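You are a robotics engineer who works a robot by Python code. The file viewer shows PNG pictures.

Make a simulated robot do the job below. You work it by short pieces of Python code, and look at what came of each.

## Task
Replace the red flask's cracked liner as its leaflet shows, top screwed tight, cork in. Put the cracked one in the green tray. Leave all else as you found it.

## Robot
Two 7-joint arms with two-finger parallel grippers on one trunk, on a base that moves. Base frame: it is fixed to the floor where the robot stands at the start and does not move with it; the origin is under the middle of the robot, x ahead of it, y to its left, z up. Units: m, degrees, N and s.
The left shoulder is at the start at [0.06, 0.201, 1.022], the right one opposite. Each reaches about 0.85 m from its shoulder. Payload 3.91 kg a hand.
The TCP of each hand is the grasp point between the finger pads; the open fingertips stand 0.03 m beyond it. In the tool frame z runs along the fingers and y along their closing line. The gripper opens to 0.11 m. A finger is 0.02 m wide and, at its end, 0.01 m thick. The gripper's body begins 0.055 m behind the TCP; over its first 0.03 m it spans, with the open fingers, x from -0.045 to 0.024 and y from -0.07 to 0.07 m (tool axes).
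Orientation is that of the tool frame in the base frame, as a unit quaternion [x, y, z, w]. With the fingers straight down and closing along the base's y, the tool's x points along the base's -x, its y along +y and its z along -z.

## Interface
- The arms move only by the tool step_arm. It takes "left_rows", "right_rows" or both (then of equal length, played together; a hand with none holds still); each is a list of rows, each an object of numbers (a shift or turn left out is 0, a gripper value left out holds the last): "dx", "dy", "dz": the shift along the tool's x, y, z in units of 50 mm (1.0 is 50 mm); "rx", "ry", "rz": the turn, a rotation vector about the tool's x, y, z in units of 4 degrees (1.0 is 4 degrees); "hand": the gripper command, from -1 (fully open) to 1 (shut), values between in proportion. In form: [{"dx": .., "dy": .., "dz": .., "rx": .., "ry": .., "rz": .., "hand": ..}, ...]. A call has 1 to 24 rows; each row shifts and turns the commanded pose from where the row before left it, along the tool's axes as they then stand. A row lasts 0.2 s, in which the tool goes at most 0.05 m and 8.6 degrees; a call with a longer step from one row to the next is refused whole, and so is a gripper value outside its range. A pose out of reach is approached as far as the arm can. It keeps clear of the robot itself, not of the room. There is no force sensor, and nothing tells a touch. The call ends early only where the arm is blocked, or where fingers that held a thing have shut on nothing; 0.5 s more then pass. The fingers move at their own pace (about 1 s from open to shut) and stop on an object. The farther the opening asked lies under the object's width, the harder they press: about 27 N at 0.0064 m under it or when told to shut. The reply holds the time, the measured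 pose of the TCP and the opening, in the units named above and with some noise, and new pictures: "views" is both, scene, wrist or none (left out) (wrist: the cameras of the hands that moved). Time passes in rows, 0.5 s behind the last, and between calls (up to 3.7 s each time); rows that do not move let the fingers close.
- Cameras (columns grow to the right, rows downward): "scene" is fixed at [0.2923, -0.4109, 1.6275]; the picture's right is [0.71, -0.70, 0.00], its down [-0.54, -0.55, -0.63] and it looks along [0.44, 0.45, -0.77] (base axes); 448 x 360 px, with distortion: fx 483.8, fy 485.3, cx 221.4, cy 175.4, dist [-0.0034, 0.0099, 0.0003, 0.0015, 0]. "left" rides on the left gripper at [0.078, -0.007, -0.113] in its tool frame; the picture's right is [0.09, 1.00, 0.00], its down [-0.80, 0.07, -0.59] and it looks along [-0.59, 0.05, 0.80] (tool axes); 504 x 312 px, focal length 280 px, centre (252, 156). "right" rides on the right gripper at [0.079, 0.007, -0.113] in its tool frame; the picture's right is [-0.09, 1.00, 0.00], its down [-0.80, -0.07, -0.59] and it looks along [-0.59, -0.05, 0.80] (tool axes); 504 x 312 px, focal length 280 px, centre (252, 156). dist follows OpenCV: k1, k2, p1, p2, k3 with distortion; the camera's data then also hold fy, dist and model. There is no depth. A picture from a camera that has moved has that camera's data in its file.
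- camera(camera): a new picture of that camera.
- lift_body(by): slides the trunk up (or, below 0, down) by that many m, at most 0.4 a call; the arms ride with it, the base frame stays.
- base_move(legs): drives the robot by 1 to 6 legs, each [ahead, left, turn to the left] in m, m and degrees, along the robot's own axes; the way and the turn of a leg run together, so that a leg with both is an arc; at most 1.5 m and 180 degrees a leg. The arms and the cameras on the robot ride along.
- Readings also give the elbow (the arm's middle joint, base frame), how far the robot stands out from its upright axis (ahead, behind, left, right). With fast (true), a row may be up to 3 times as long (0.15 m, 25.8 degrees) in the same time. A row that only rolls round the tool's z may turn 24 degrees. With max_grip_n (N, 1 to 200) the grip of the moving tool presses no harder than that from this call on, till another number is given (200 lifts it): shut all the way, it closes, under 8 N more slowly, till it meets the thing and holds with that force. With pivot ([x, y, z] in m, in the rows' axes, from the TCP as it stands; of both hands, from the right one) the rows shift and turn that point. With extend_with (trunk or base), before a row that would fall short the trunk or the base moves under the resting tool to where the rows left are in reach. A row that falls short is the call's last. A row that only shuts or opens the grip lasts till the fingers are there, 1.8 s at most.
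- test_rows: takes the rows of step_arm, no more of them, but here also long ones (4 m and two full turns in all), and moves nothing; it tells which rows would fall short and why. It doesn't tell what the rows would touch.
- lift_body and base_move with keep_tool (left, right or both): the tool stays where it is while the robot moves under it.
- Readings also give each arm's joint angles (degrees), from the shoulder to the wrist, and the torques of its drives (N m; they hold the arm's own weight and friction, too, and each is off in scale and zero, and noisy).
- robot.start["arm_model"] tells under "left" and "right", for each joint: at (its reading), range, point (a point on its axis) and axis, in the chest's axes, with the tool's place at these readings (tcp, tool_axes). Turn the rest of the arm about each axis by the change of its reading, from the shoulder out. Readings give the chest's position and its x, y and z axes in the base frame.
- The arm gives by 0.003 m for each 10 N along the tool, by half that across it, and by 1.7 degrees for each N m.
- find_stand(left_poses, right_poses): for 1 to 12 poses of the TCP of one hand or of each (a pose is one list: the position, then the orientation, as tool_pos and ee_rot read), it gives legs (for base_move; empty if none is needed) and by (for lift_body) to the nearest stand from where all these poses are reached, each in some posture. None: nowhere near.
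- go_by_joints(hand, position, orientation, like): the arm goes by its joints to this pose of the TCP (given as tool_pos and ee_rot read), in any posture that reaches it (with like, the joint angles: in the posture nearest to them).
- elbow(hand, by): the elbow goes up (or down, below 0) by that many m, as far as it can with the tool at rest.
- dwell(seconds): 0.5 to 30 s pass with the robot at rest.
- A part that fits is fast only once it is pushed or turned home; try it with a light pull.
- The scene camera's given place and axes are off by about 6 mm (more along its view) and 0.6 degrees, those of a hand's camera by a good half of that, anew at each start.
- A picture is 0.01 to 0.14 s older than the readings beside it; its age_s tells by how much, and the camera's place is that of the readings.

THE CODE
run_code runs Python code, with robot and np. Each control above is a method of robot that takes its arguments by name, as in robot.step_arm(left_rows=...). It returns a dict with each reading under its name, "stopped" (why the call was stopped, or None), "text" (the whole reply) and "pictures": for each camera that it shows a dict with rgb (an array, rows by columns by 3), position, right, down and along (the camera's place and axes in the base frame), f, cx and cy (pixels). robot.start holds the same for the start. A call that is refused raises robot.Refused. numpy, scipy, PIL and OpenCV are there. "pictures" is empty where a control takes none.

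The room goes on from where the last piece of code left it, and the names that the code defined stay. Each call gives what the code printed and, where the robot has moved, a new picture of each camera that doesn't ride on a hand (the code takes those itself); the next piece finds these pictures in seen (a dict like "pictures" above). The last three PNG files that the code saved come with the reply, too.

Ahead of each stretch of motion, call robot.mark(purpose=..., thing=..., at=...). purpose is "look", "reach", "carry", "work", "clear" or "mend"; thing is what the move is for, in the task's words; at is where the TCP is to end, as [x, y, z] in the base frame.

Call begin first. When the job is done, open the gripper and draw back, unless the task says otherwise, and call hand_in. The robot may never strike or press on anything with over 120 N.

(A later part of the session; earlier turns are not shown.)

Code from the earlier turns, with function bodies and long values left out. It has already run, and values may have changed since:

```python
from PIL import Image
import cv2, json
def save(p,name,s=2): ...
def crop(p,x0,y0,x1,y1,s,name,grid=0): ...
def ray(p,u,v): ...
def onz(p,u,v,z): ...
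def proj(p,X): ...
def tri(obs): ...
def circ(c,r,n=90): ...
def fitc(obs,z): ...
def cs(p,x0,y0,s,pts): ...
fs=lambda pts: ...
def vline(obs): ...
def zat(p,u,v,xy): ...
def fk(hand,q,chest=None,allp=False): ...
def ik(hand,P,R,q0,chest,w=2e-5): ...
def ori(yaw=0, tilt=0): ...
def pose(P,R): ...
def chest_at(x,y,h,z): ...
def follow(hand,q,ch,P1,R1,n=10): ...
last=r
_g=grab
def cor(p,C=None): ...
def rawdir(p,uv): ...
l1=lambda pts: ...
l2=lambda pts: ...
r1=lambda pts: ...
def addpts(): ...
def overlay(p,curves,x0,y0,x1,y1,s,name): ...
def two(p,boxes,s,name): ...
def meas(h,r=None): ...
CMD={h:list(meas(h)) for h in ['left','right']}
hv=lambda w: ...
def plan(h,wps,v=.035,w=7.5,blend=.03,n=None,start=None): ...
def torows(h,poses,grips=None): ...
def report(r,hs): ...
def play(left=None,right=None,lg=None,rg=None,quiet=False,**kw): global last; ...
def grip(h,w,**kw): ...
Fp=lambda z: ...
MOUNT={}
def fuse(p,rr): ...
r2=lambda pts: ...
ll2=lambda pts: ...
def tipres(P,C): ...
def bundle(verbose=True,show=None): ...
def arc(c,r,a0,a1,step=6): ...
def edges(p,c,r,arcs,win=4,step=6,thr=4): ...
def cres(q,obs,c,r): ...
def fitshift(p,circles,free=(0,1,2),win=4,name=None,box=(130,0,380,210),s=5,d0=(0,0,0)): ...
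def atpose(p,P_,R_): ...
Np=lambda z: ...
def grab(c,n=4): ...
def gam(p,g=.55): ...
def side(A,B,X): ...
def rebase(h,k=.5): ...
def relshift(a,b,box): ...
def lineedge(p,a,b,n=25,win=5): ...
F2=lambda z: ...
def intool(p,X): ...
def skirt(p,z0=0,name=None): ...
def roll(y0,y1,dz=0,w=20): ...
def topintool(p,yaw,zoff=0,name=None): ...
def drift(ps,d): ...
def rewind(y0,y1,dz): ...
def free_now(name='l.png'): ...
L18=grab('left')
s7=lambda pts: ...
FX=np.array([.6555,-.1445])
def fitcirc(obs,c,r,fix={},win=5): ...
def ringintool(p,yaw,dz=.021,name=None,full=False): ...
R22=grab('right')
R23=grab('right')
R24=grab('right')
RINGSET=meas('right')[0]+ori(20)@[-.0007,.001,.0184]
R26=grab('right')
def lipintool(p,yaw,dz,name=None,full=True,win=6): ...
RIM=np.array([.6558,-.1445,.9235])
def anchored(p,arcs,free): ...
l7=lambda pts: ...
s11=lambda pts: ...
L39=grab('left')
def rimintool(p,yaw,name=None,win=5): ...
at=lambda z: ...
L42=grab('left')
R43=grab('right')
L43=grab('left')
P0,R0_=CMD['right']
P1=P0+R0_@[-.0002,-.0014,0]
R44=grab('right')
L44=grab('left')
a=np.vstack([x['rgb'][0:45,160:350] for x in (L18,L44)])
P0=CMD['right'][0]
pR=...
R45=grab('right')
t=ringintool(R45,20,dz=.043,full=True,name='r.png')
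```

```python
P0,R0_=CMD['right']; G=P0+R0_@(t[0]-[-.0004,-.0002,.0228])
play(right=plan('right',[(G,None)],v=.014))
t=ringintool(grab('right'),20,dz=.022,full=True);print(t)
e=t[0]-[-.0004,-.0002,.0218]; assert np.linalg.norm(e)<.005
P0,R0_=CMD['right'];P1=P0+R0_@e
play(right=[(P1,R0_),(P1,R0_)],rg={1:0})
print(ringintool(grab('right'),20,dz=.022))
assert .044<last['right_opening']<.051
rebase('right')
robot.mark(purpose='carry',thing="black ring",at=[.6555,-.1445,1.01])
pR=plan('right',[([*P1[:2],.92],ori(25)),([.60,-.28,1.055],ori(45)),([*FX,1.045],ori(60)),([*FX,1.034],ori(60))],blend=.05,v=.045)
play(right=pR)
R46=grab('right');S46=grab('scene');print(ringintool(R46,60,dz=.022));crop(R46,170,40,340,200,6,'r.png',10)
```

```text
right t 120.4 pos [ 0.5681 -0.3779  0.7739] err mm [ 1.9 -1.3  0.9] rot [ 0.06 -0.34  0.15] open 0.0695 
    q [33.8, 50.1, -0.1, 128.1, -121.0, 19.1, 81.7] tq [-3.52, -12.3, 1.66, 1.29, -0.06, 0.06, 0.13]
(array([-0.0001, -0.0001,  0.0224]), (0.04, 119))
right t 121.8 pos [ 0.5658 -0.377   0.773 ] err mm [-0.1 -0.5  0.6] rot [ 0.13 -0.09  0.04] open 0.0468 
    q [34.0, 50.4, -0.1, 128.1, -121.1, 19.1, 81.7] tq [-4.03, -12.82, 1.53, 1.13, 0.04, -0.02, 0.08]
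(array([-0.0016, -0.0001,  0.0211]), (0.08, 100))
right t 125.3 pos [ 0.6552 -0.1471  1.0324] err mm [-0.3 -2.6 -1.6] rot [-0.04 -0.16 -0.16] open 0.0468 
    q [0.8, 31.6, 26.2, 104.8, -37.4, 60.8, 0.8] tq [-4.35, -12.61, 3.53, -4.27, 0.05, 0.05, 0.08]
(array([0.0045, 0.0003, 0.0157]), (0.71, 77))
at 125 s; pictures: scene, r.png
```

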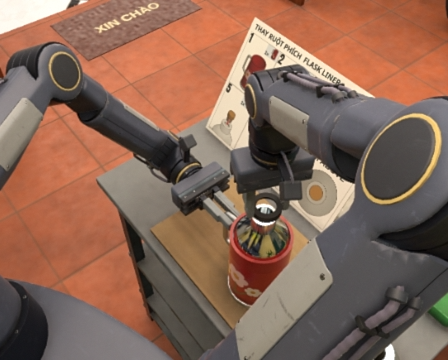

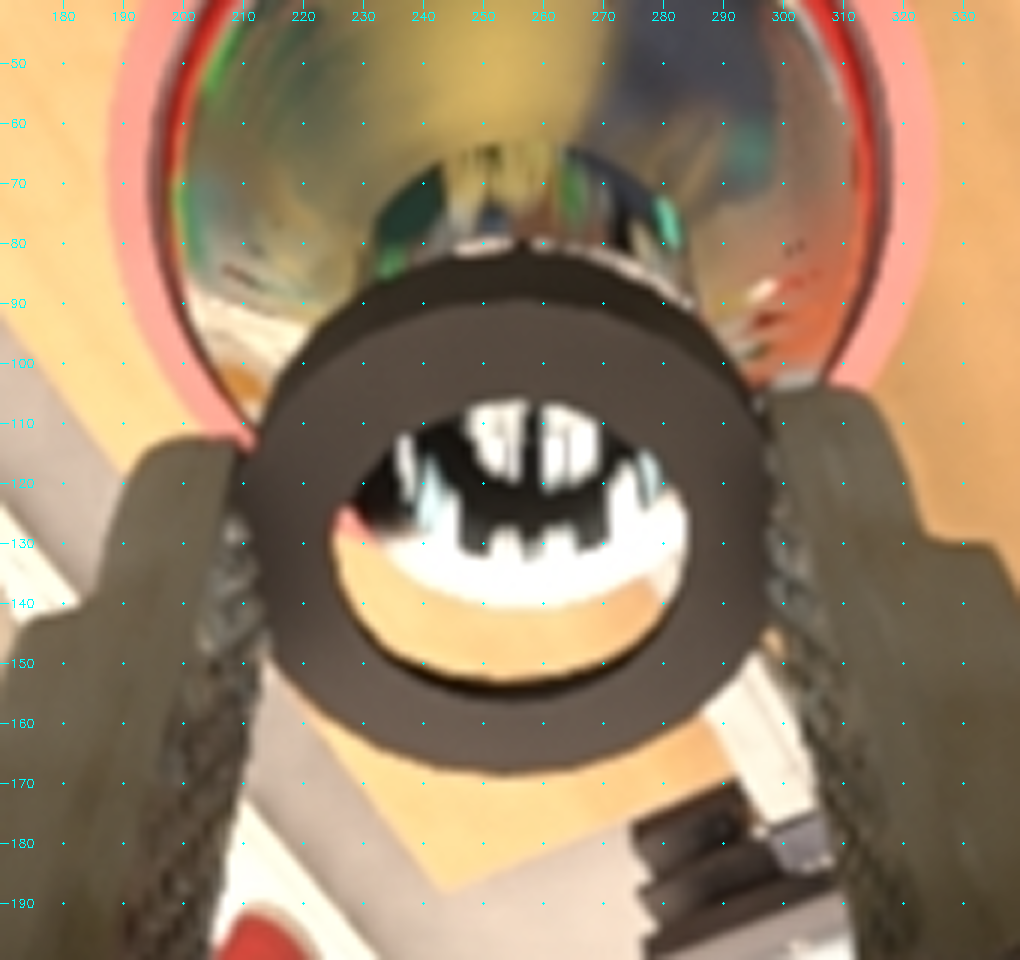

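```python
def ringintool2(p,yaw,g=(-.001,-.0001,.021),name=None,win=2.5):
    P_,R_=p['tp']; c=P_+R_@g; a=yaw+180
    d=fitshift(p,[(c,.025,[(a-60,a+60),(a+125,a+235)]),(c,.0157,[(a-110,a+110)])],name=name,win=win,box=(170,50,340,200),s=6); return intool(p,c+d[0]),d[1:]
print('now ring',ringintool2(R46,60,name='r.png'),'rim',rimintool(R46,60))
print('taken off: ring',ringintool2(R24,60),'rim',rimintool(R24,60))
print('seated: ring',ringintool2(R23,60),'rim',rimintool(R23,60), ringintool(R22,60,full=True),rimintool(R22,60))
rim=rimintool(R46,60)[0];P_,R_=R46['tp'];c=P_+R_@(rim-[0,0,.0602])
d=fitshift(R46,[(c,.0214,[(10,110),(215,290)])],free=(0,1),win=2.5,name='r2.png',box=(170,50,340,200),s=6);print('lip',intool(R46,c+d[0]),d[1:])
print('lip-rim from R44 in this tool frame',R_.T@(R44['tp'][1]@[.0002,-.0006,0]))
```

```text
now ring (array([-0.0018,  0.    ,  0.0217]), (0.24, 69)) rim (array([-0.0027,  0.0023,  0.1077]), (0.06, 30))
taken off: ring (array([-0.0005, -0.0001,  0.0207]), (0.24, 75)) rim (array([-0.0001,  0.0002,  0.1102]), (0.11, 27))
seated: ring (array([-0.0004, -0.0001,  0.0207]), (0.2, 75)) rim (array([-0.0019, -0.0001,  0.086 ]), (0.06, 33)) (array([-0.0013,  0.0004,  0.0194]), (0.04, 120)) (array([-0.0023,  0.0006,  0.0841]), (0.01, 34))
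lip [-0.0026  0.0019  0.0475] (0.21, 23)
lip-rim from R44 in this tool frame [ 0.0005 -0.0003  0.    ]
at 125 s; pictures: r.png, r2.png
```

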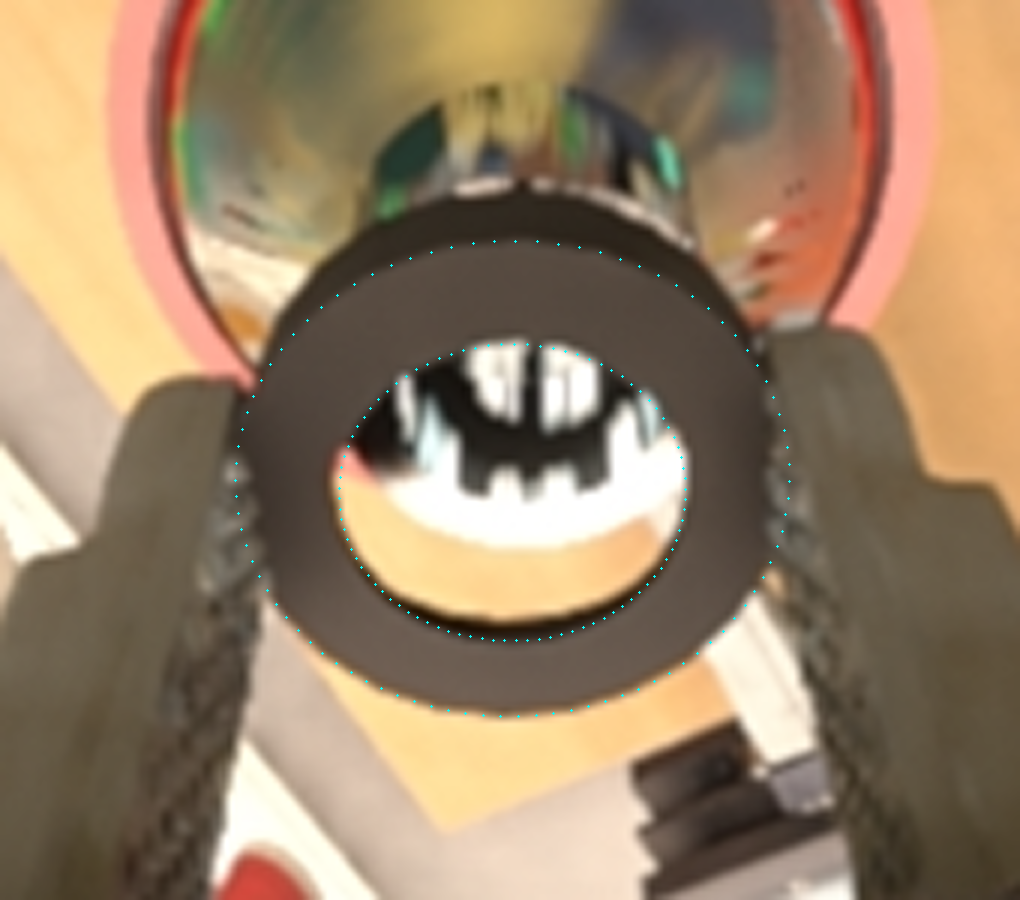

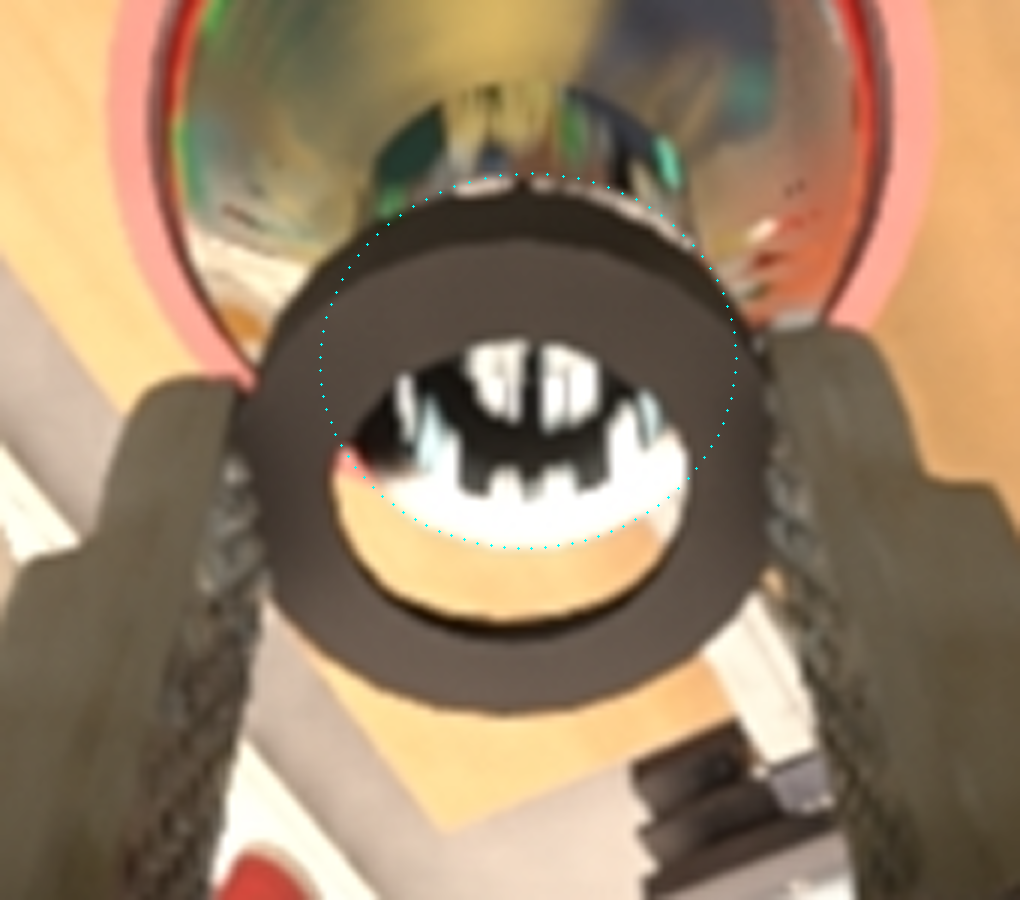

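```python
P0,R0_=CMD['right']; G=P0+R0_@[-.0009,.002,.0125]
play(right=plan('right',[(G,None)],v=.01))
R47=grab('right');print('ring',ringintool2(R47,60),'rim',rimintool(R47,60))
rim=rimintool(R47,60)[0];P_,R_=R47['tp'];c=P_+R_@(rim-[0,0,.0602])
d=fitshift(R47,[(c,.0214,[(25,95)])],free=(0,1),win=2.5,name='r2.png',box=(170,50,340,200),s=6);print('lip',intool(R47,c+d[0]),d[1:])
```

```text
right t 126.3 pos [ 0.6552 -0.1427  1.022 ] err mm [1.  0.  0.5] rot [-0.04 -0.16 -0.16] open 0.0468 
    q [1.7, 33.4, 27.2, 105.3, -39.4, 59.8, 2.7] tq [-4.98, -12.75, 3.55, -3.95, 0.03, -0.03, 0.09]
ring (array([-0.0018, -0.0001,  0.0216]), (0.22, 62)) rim (array([-0.0005,  0.0003,  0.0964]), (0.03, 29))
lip [ 0.0006 -0.0001  0.0362] (0.02, 12)
at 126 s; pictures: scene, r2.png
```

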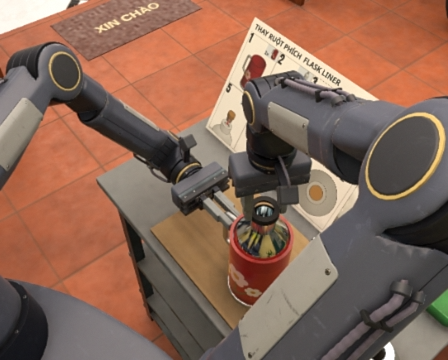

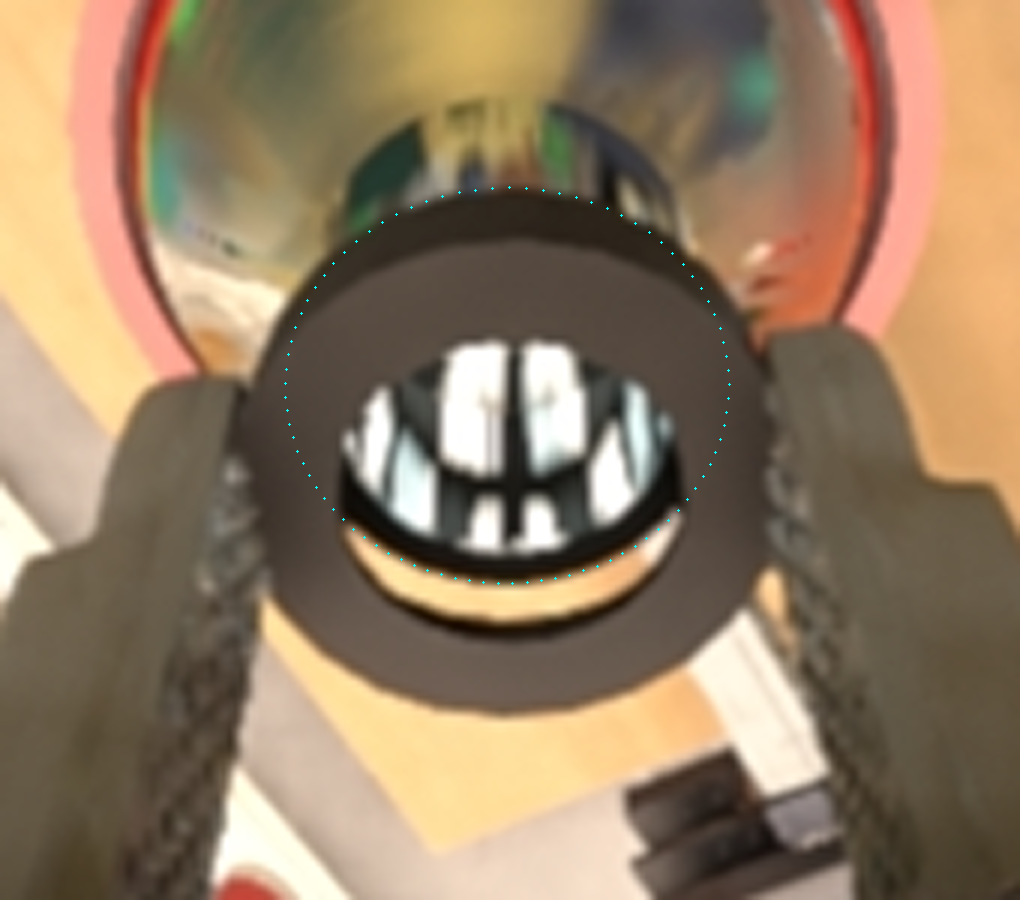

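```python
robot.mark(purpose='work',thing="black ring",at=[.6555,-.1445,1.01])
P0,R0_=CMD['right']; P1=P0+R0_@[.0016,.0001,0]
play(right=[(P1-[0,0,z],R0_) for z in (.0015,.004,.007,.010)])
R48=grab('right');S48=grab('scene');print('ring',ringintool2(R48,60,name='r.png'),'rim',rimintool(R48,60))
```

```text
right t 127.4 pos [ 0.6544 -0.143   1.0194] err mm [1.1 1.1 7.9] rot [-0.5  -0.29 -0.25] open 0.0468 
    q [1.5, 33.7, 26.9, 105.3, -39.8, 59.7, 3.0] tq [-1.76, -5.9, 0.35, -1.43, -0.27, -0.52, 0.04]
ring (array([-0.0019, -0.0001,  0.0218]), (0.17, 66)) rim (array([-0.0018,  0.0003,  0.0947]), (0.05, 31))
at 127 s; pictures: scene, r.png
```

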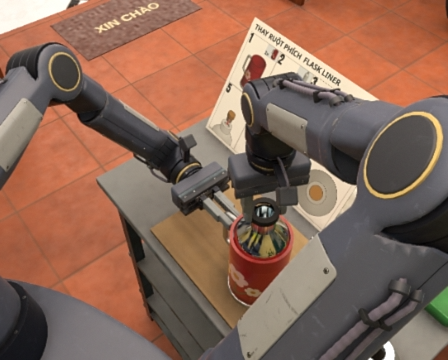

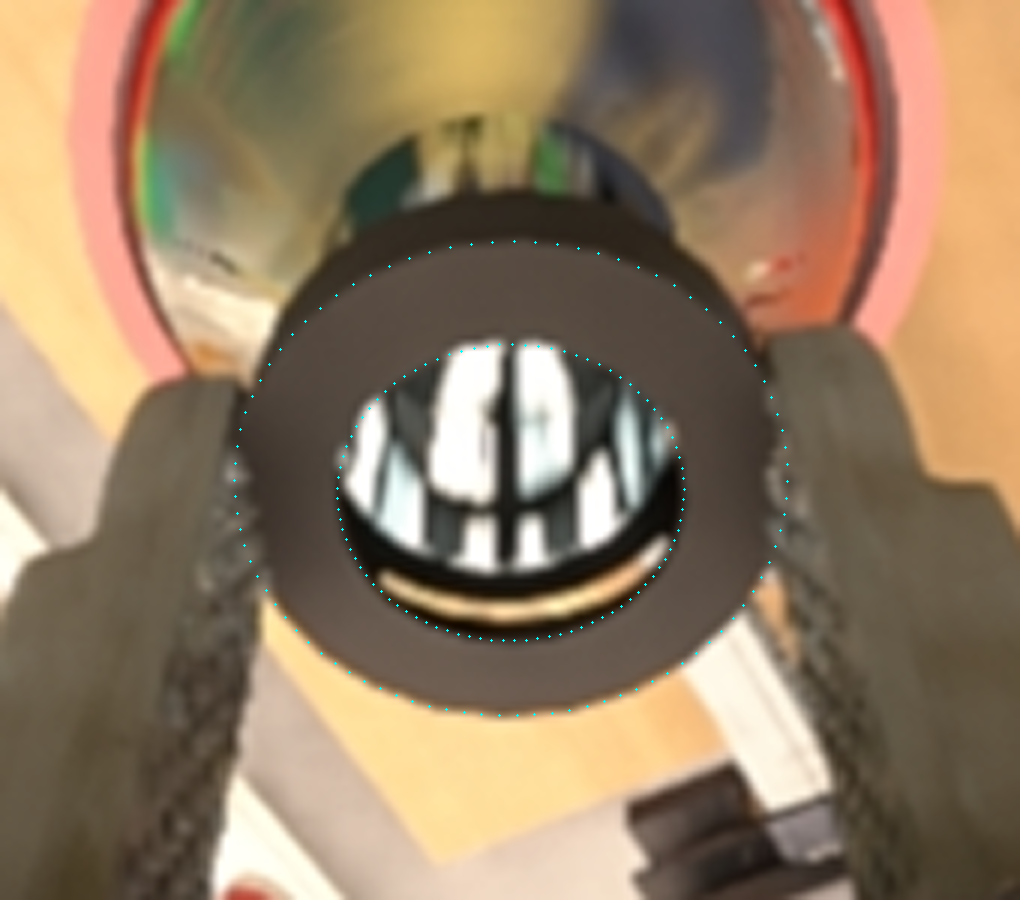

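```python
R48=grab('right',8);P_,R_=R48['tp']
for z in [.032,.033,.0345]:
    c=P_+R_@[0,0,z]
    d=fitshift(R48,[(c,.0212,[(30,90)])],free=(0,1),win=2,d0=R_@[-.0005-(z-.033)*.65,-.0005,0]);print('lip',intool(R48,c+d[0]),d[1:])
    c=P_+R_@[0,0,z+.0273]
    d=fitshift(R48,[(c,.0212,[(195,285)])],free=(0,1),win=2.5);print('neck base',intool(R48,c+d[0]),d[1:])
crop(gam(R48,.6),205,55,305,165,10,'r.png',10)
crop(gam(S48,.6),235,185,295,245,16,'s.png',10)
crop(gam(R24,.5),205,55,305,165,10,'r0.png',10)
q=cor(MOUNT['right'])
for n,X in [('skirt in far r22',[-.0016-.022,0,.0325]),('r23',[-.0016-.023,0,.0325]),('flange under far',[-.0016-.0157,0,.0217+.003]),('lip far',[-.0212,0,.033]),('bottom near',[-.0016+.025,0,.0325])]: print(n,proj(q,X))
```

```text
lip [ 0.0012 -0.0007  0.032 ] (0.09, 11)
neck base [-0.0004 -0.0005  0.0593] (0.21, 16)
lip [ 0.0004 -0.0007  0.033 ] (0.08, 10)
neck base [-0.0008 -0.0005  0.0603] (0.23, 16)
lip [-0.0006 -0.0008  0.0345] (0.02, 11)
neck base [-0.0013 -0.0006  0.0618] (0.19, 16)
skirt in far r22 [[257.5752 153.7163]]
r23 [[257.6989 155.01  ]]
flange under far [[257.0116 152.8482]]
lip far [[257.2594 150.108 ]]
bottom near [[250.6321  81.1005]]
at 127 s; pictures: r.png, s.png, r0.png
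```

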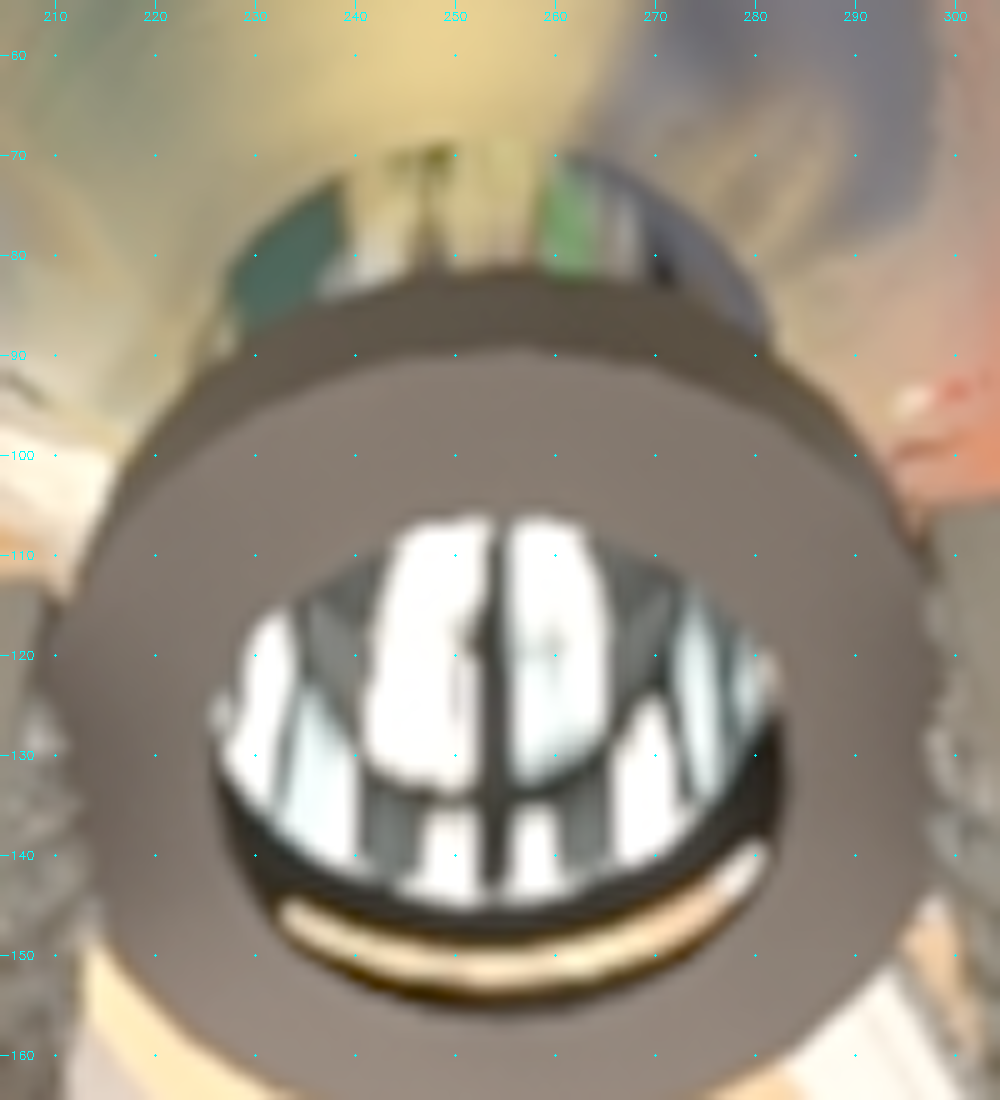

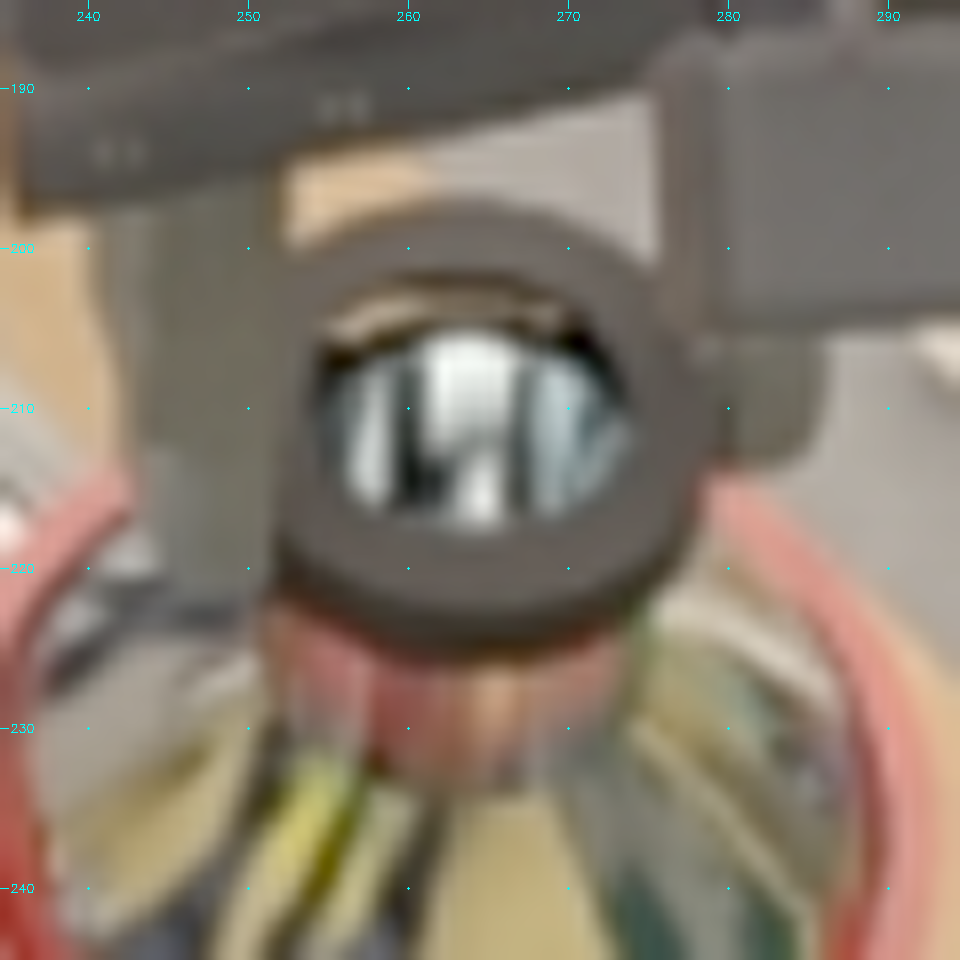

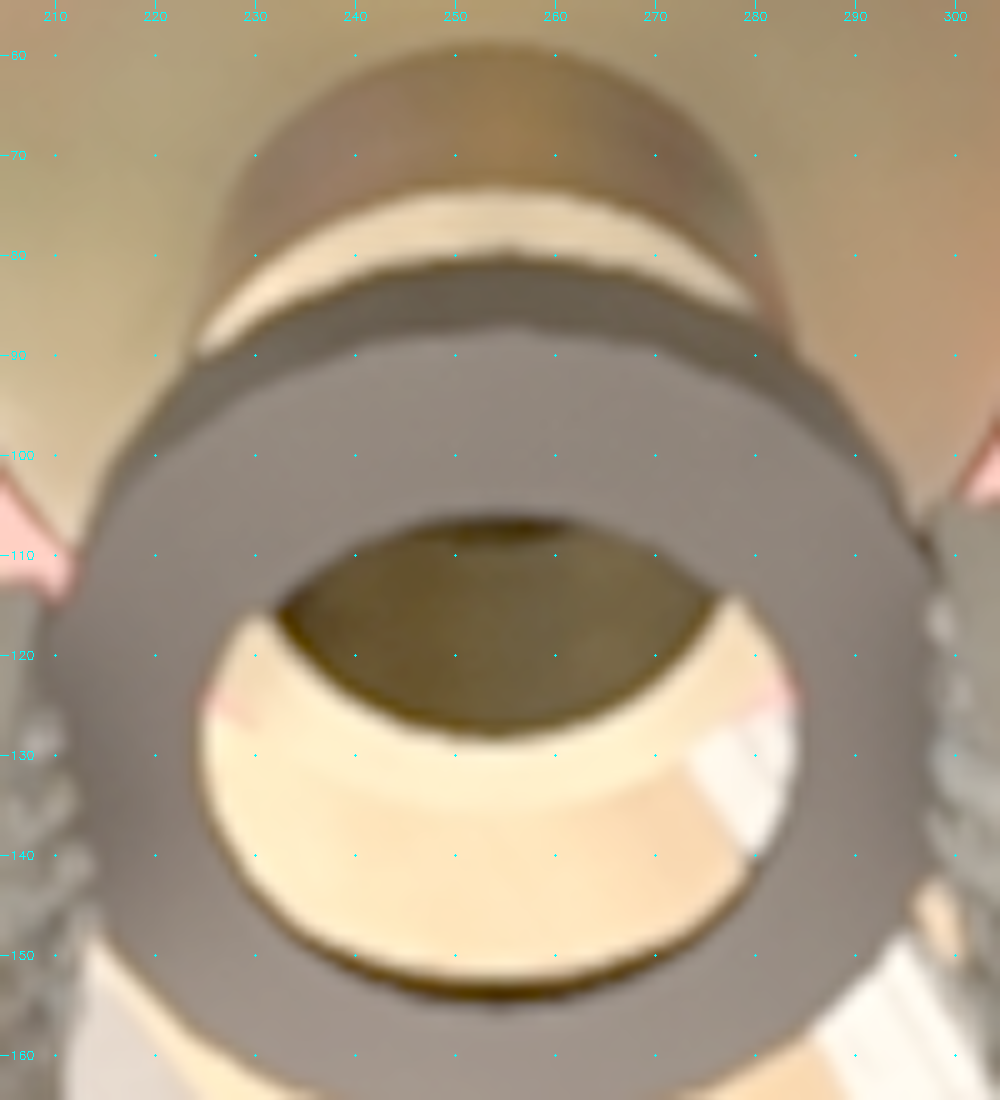

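```python
def lipunder(p,z=None,g=(-.001,0)):
    P_,R_=p['tp']; rim=rimintool(p,60)[0]; z=z or rim[2]-.0612
    c=P_+R_@[*g,z+.0273]
    d=fitshift(p,[(c,.0212,[(195,285)])],free=(0,1),win=3.5); nb=intool(p,c+d[0])
    print('rim',rim,'neck base',nb,d[1:],'ring',ringintool2(p,60))
P0,R0_=CMD['right']; s=R0_@[.0018,-.0004,0]
play(right=[(P0+[0,0,.005],R0_),(P0+s*.5+[0,0,.0075],R0_),(P0+s+[0,0,.0075],R0_),(P0+s+[0,0,.0045],R0_)])
R49=grab('right');lipunder(R49);crop(gam(R49,.6),205,55,305,165,9,'r.png',10)
```

```text
right t 128.4 pos [ 0.6539 -0.1461  1.0197] err mm [ 1.1 -0.3  3.7] rot [-0.14 -0.21  0.  ] open 0.0468 
    q [1.9, 33.0, 27.0, 105.9, -39.5, 59.1, 2.5] tq [-2.45, -9.44, 1.13, -2.61, -0.25, 0.48, 0.1]
rim [-0.0031  0.0006  0.0951] neck base [-0.0013 -0.0006  0.0612] (0.23, 15) ring (array([-0.0019, -0.0001,  0.0218]), (0.21, 68))
at 128 s; pictures: scene, r.png
```

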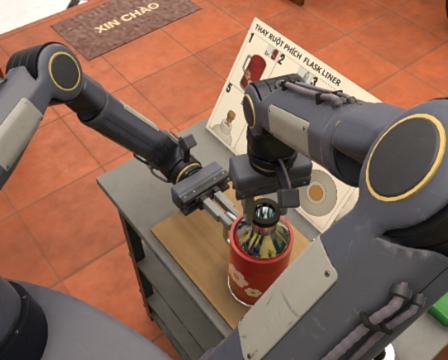

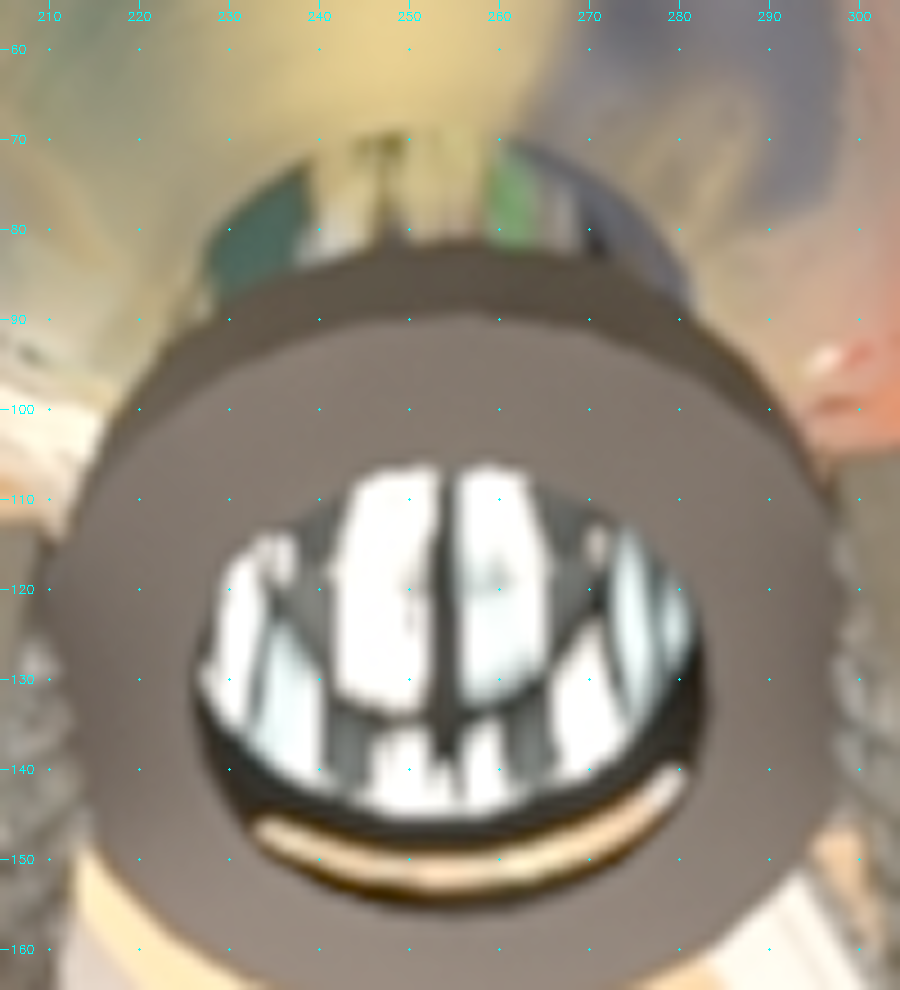

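```python
robot.mark(purpose='mend',thing="black ring",at=[.6545,-.146,1.01])
P0,R0_=CMD['right']
play(right=[(P0+[0,0,.004],R0_),(P0+[0,0,.0068],R0_)])
def lipfar(p):
    P_,R_=p['tp']; rim=rimintool(p,60)[0]; z=rim[2]-.062
    c=P_+R_@[0,0,z]
    d=fitshift(p,[(c,.0212,[(28,92)])],free=(0,1),win=2.2,d0=R_@[rim[0]+.0022,rim[1]-.0004,0]);print('lip',intool(p,c+d[0]),d[1:]); return intool(p,c+d[0])
R50=grab('right',6)
for p in (R47,R50): lipunder(p); lipfar(p)
print('reference, ring seated on old liner:'); lipunder(R23)
crop(gam(R50,.6),205,55,305,165,9,'r.png',10)
```

```text
right t 129.0 pos [ 0.6532 -0.146   1.0221] err mm [ 0.4 -0.2 -0.7] rot [-0.2  -0.11 -0.25] open 0.0468 
    q [1.9, 32.8, 27.1, 105.8, -39.1, 59.6, 2.4] tq [-4.18, -12.48, 3.31, -3.88, -0.11, -0.07, 0.06]
rim [-0.0005  0.0003  0.0964] neck base [0.0001 0.0001 0.0625] (0.26, 16) ring (array([-0.0018, -0.0001,  0.0216]), (0.22, 62))
lip [ 0.0017 -0.0001  0.0344] (0.09, 11)
rim [-0.0038  0.0005  0.0975] neck base [-0.0033  0.0002  0.0636] (0.17, 16) ring (array([-0.002 , -0.0001,  0.0219]), (0.22, 67))
lip [-0.0017 -0.0001  0.0355] (0.04, 11)
reference, ring seated on old liner:
rim [-0.0019 -0.0001  0.086 ] neck base [-0.0018 -0.0003  0.0521] (0.1, 16) ring (array([-0.0004, -0.0001,  0.0207]), (0.2, 75))
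at 129 s; pictures: scene, r.png
```

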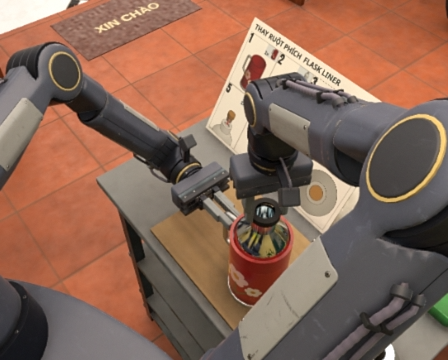

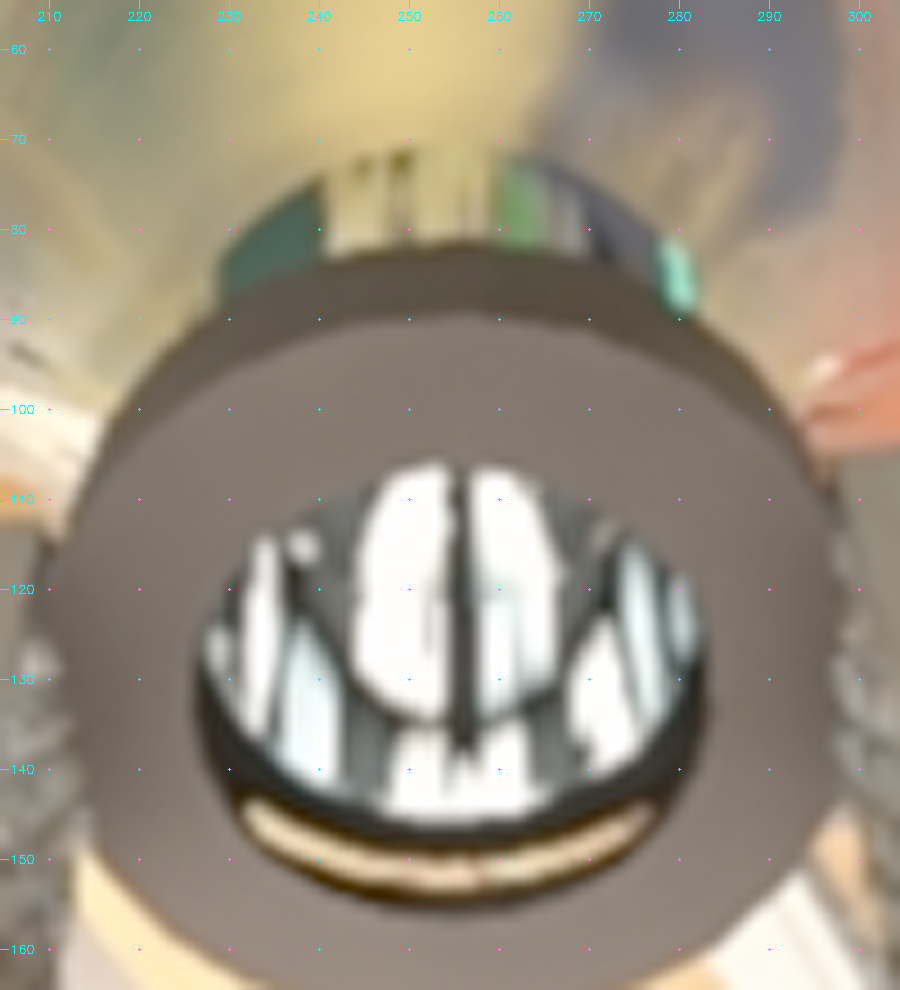

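```python
robot.mark(purpose='work',thing="black ring",at=[.654,-.146,1.011])
P0,R0_=CMD['right']
play(right=[(P0-[0,0,z],R0_) for z in (.002,.004,.0065)])
R51=grab('right');lipunder(R51);crop(gam(R51,.6),205,55,305,165,9,'r.png',10)
```

```text
right t 129.9 pos [ 0.6531 -0.1444  1.02  ] err mm [0.3 1.4 3.7] rot [ 0.13 -0.45 -0.25] open 0.0468 
    q [1.8, 33.0, 26.9, 106.1, -39.6, 58.7, 2.8] tq [-4.38, -8.65, 2.26, -2.67, 0.0, -0.04, 0.14]
rim [-0.0021  0.0002  0.0951] neck base [-0.003  -0.0001  0.0612] (0.2, 16) ring (array([-0.002 , -0.0001,  0.0219]), (0.19, 66))
at 130 s; pictures: scene, r.png
```

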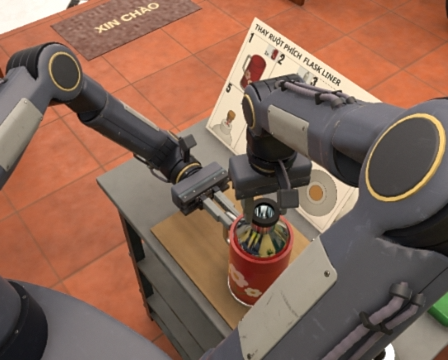

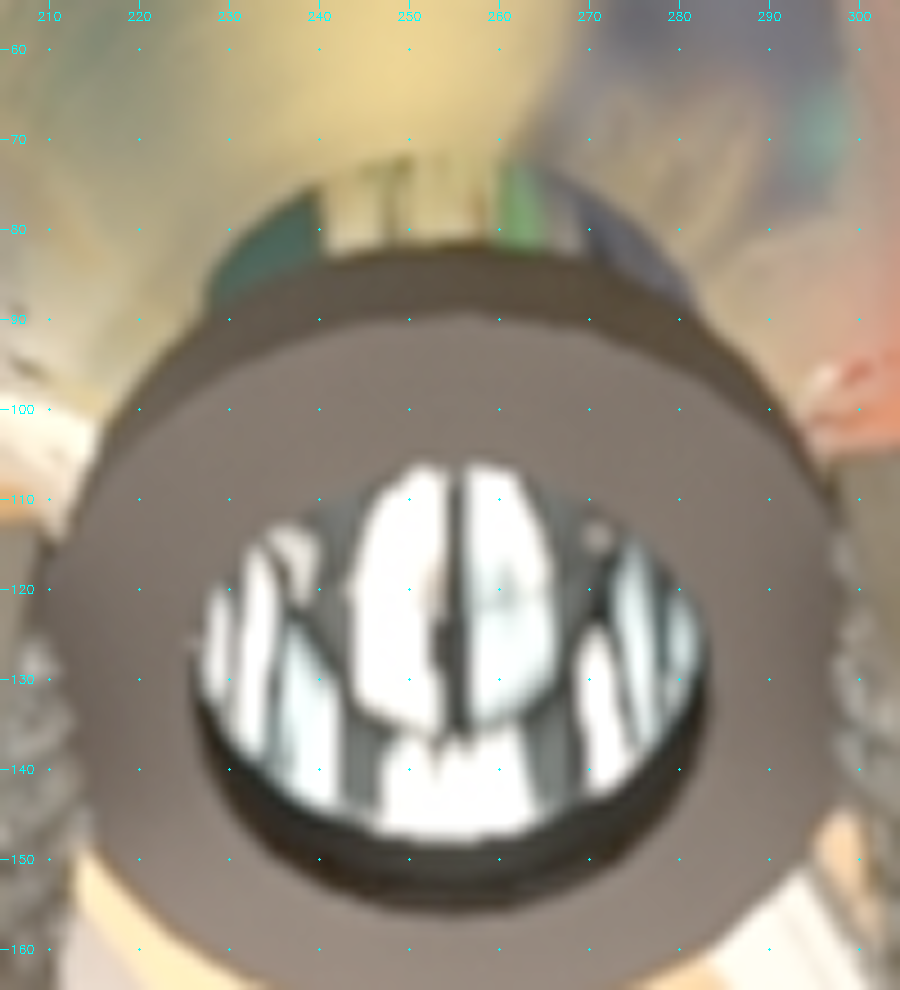

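```python
P0,R0_=CMD['right']; ax=P0+R0_@[-.0018,0,0]
def about(yaw,z):
    R_=ori(yaw); P_=ax-R_@[-.0018,0,0]; P_[2]=z; return (P_,R_)
play(right=[about(60+a,P0[2]-z) for a,z in [(3,.0015),(6,.003),(9,.004)]])
def lipunder(p,yaw=60,g=(-.002,0)):
    P_,R_=p['tp']; rim=rimintool(p,yaw)[0]; z=rim[2]-.0612
    c=P_+R_@[*g,z+.0273]
    d=fitshift(p,[(c,.0212,[(yaw+135,yaw+225)])],free=(0,1),win=3.5); nb=intool(p,c+d[0])
    print('rim',rim,'neck base',nb,d[1:],'ring',ringintool2(p,yaw))
R52=grab('right');lipunder(R52,69);crop(gam(R52,.6),205,55,305,175,9,'r.png',10)
```

```text
right t 130.9 pos [ 0.6546 -0.1447  1.0182] err mm [1.6 1.2 5.9] rot [ 0.27 -0.79 -0.35] open 0.0468 
    q [3.0, 33.4, 28.4, 106.1, -40.7, 58.7, -5.3] tq [-3.22, -6.58, 1.9, -0.96, 0.02, -0.12, -0.09]
rim [-0.0059 -0.0021  0.1044] neck base [-0.0035 -0.0005  0.0705] (0.15, 8) ring (array([-0.0012, -0.0001,  0.0204]), (0.29, 65))
at 131 s; pictures: scene, r.png
```

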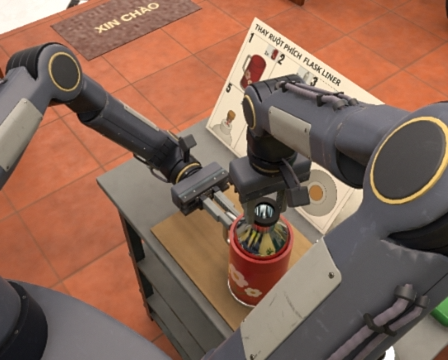

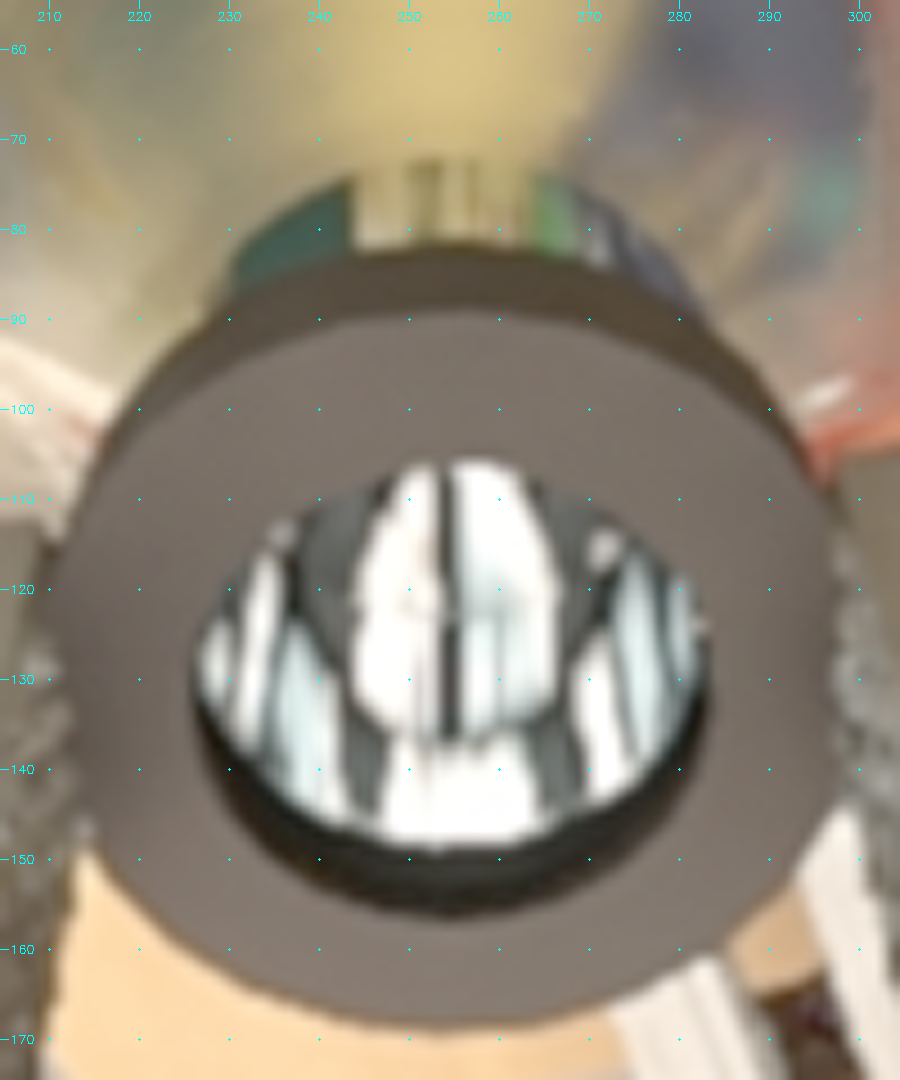

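```python
robot.mark(purpose='mend',thing="black ring",at=[.655,-.143,1.011])
def rimintool(p,yaw,name=None,win=5):
    a=yaw+180; d0=p['tp'][0]-p.get('mp',p['tp'][0])
    d=fitshift(p,[(RIM,.0545,[(a-105,a+105)])],name=name,win=win,d0=d0); return intool(p,RIM+d[0]),d[1:]
def grab(c,n=4):
    p=_g(c,n); p['cam']=c
    if c=='scene': return p
    p=atpose(p,*CMD[c]); p['mp']=meas(c)[0]; return p
def faredge(p):
    g=p['rgb'][138:160,250:260].astype(float).mean((1,2)); j=np.where(g>150)[0].max() if 0 else np.argmax(g<140); return round(138+j-1+(g[j-1]-140)/(g[j-1]-g[j]),2),g[11:18].round()
print([faredge(p) for p in (R48,R49,R51,R52)])
P0,R0_=CMD['right']; P1=P0+[0,0,.0036]
play(right=[(P1+R0_@[-.0005,0,0],R0_),(P1+R0_@[-.002,0,0],R0_)])
p=grab('right');lipunder(p,69);print(faredge(p))
for k in (.0035,.005):
    if last['right_tool_pos'][2]-P1[2]<.0006 and last['right_joint torques'][1]<-11.5: break
    play(right=[(P1+R0_@[-k,0,0],R0_)])
    p=grab('right');lipunder(p,69);print(faredge(p))
R53=p;crop(gam(R53,.6),205,55,305,175,9,'r.png',10)
```

```text
[(np.float64(144.28), array([ 45., 132., 198., 173.,  93.,  28.,  22.])), (np.float64(144.92), array([ 38., 122., 191., 171.,  94.,  29.,  22.])), (np.float64(147.54), array([36., 30., 28., 23., 20., 24., 25.])), (np.float64(148.12), array([53., 21., 22., 19., 14., 12., 13.]))]
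right t 131.5 pos [ 0.6536 -0.1437  1.0187] err mm [-0.1  0.4  2.8] rot [-0.09 -0.48 -0.19] open 0.0468 
    q [2.6, 33.5, 28.4, 105.9, -40.7, 59.3, -5.3] tq [-4.74, -9.18, 2.82, -2.8, 0.2, -0.11, 0.1]
rim [-0.0009  0.0004  0.0944] neck base [-0.0032  0.0001  0.0605] (0.17, 16) ring (array([-0.001 , -0.    ,  0.0202]), (0.26, 66))
(np.float64(138.49), array([58., 22., 22., 19., 14.,  9.,  8.]))
right t 132.0 pos [ 0.654  -0.1434  1.0188] err mm [-0.3 -0.7  2.9] rot [ 0.01 -0.41 -0.03] open 0.0468 
    q [2.6, 33.7, 28.3, 105.6, -40.6, 59.5, -5.4] tq [-4.97, -9.34, 3.25, -3.29, 0.23, -0.45, 0.04]
rim [-0.0009  0.0005  0.0943] neck base [-0.0031  0.      0.0604] (0.13, 16) ring (array([-0.001 ,  0.    ,  0.0201]), (0.25, 65))
(np.float64(138.64), array([46., 20., 23., 19., 14.,  9.,  9.]))
right t 132.3 pos [ 0.6542 -0.1434  1.0196] err mm [-0.6 -2.1  3.7] rot [-0.25 -0.45 -0.19] open 0.0468 
    q [2.4, 33.8, 28.3, 105.6, -40.7, 59.6, -5.1] tq [-5.08, -9.29, 3.56, -3.33, 0.25, -0.6, 0.09]
rim [-0.0007  0.0004  0.0941] neck base [-0.003   0.0001  0.0602] (0.15, 16) ring (array([-0.001 , -0.    ,  0.0202]), (0.29, 66))
(np.float64(138.21), array([47., 21., 23., 20., 15., 10.,  9.]))
at 132 s; pictures: scene, r.png
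```

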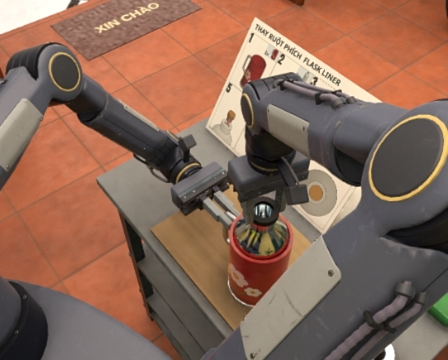

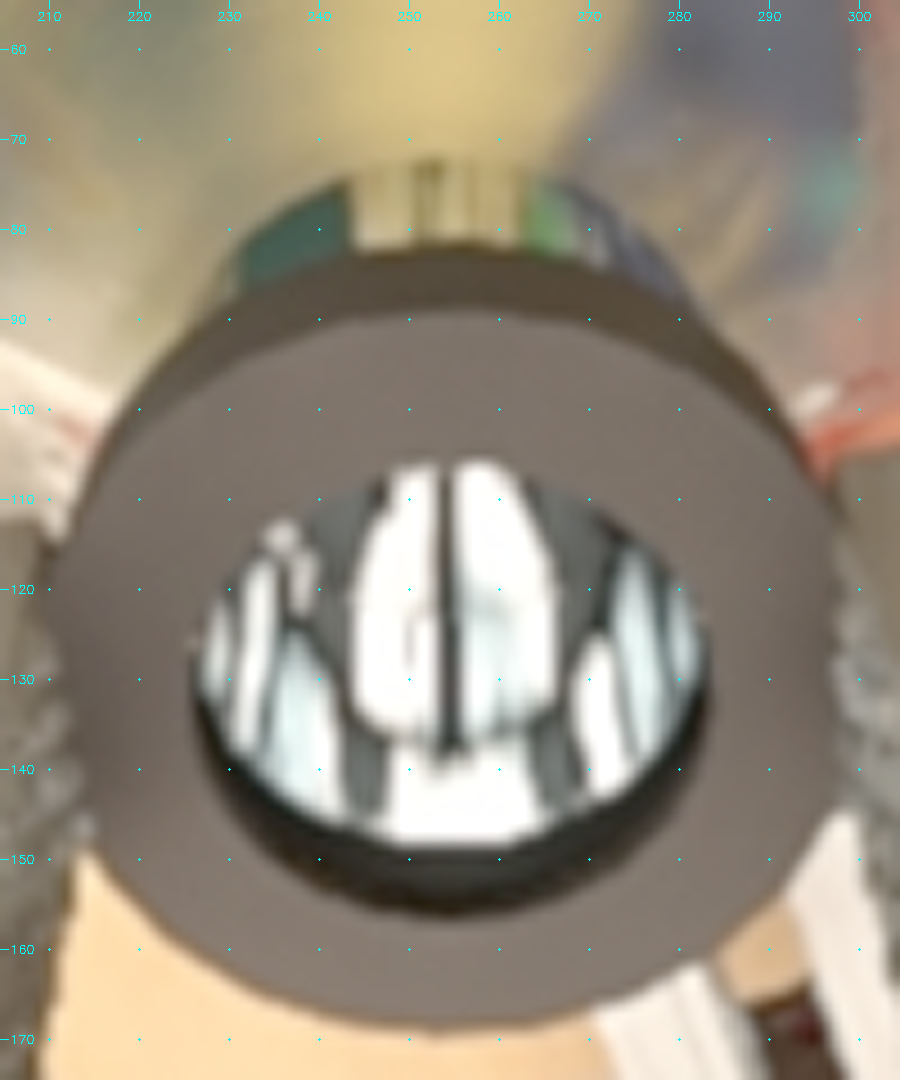

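```python
def faredge(p):
    g=p['rgb'][141:160,250:260].astype(float).mean((1,2)); j=np.argmax(g<140); return round(float(141+j-1+(g[j-1]-140)/(g[j-1]-g[j])),2),g[8:15].round()
P1,R0_=CMD['right']
for k,z in ((.0007,.0013),(.0017,.002)):
    play(right=[(P1+R0_@[-k,0,-z],R0_)])
    p=grab('right');lipunder(p,69);fe=faredge(p);print(fe)
    if abs(fe[0]-148.1)>.4: break
R54=p;crop(gam(R54,.6),205,55,305,175,9,'r.png',10)
```

```text
right t 133.0 pos [ 0.6541 -0.1415  1.0177] err mm [-1.  -0.9  0.5] rot [-0.51 -0.07 -0.1 ] open 0.0468 
    q [2.2, 34.3, 28.2, 105.1, -40.6, 60.1, -5.2] tq [-5.18, -12.16, 4.12, -4.1, 0.01, -0.8, 0.09]
rim [ 0.0003 -0.0006  0.0929] neck base [-0.0017 -0.0001  0.059 ] (0.22, 16) ring (array([-0.0009, -0.0001,  0.02  ]), (0.25, 62))
(147.25, array([19., 16., 16., 14., 11.,  6.,  6.]))
at 133 s; pictures: scene, r.png
```

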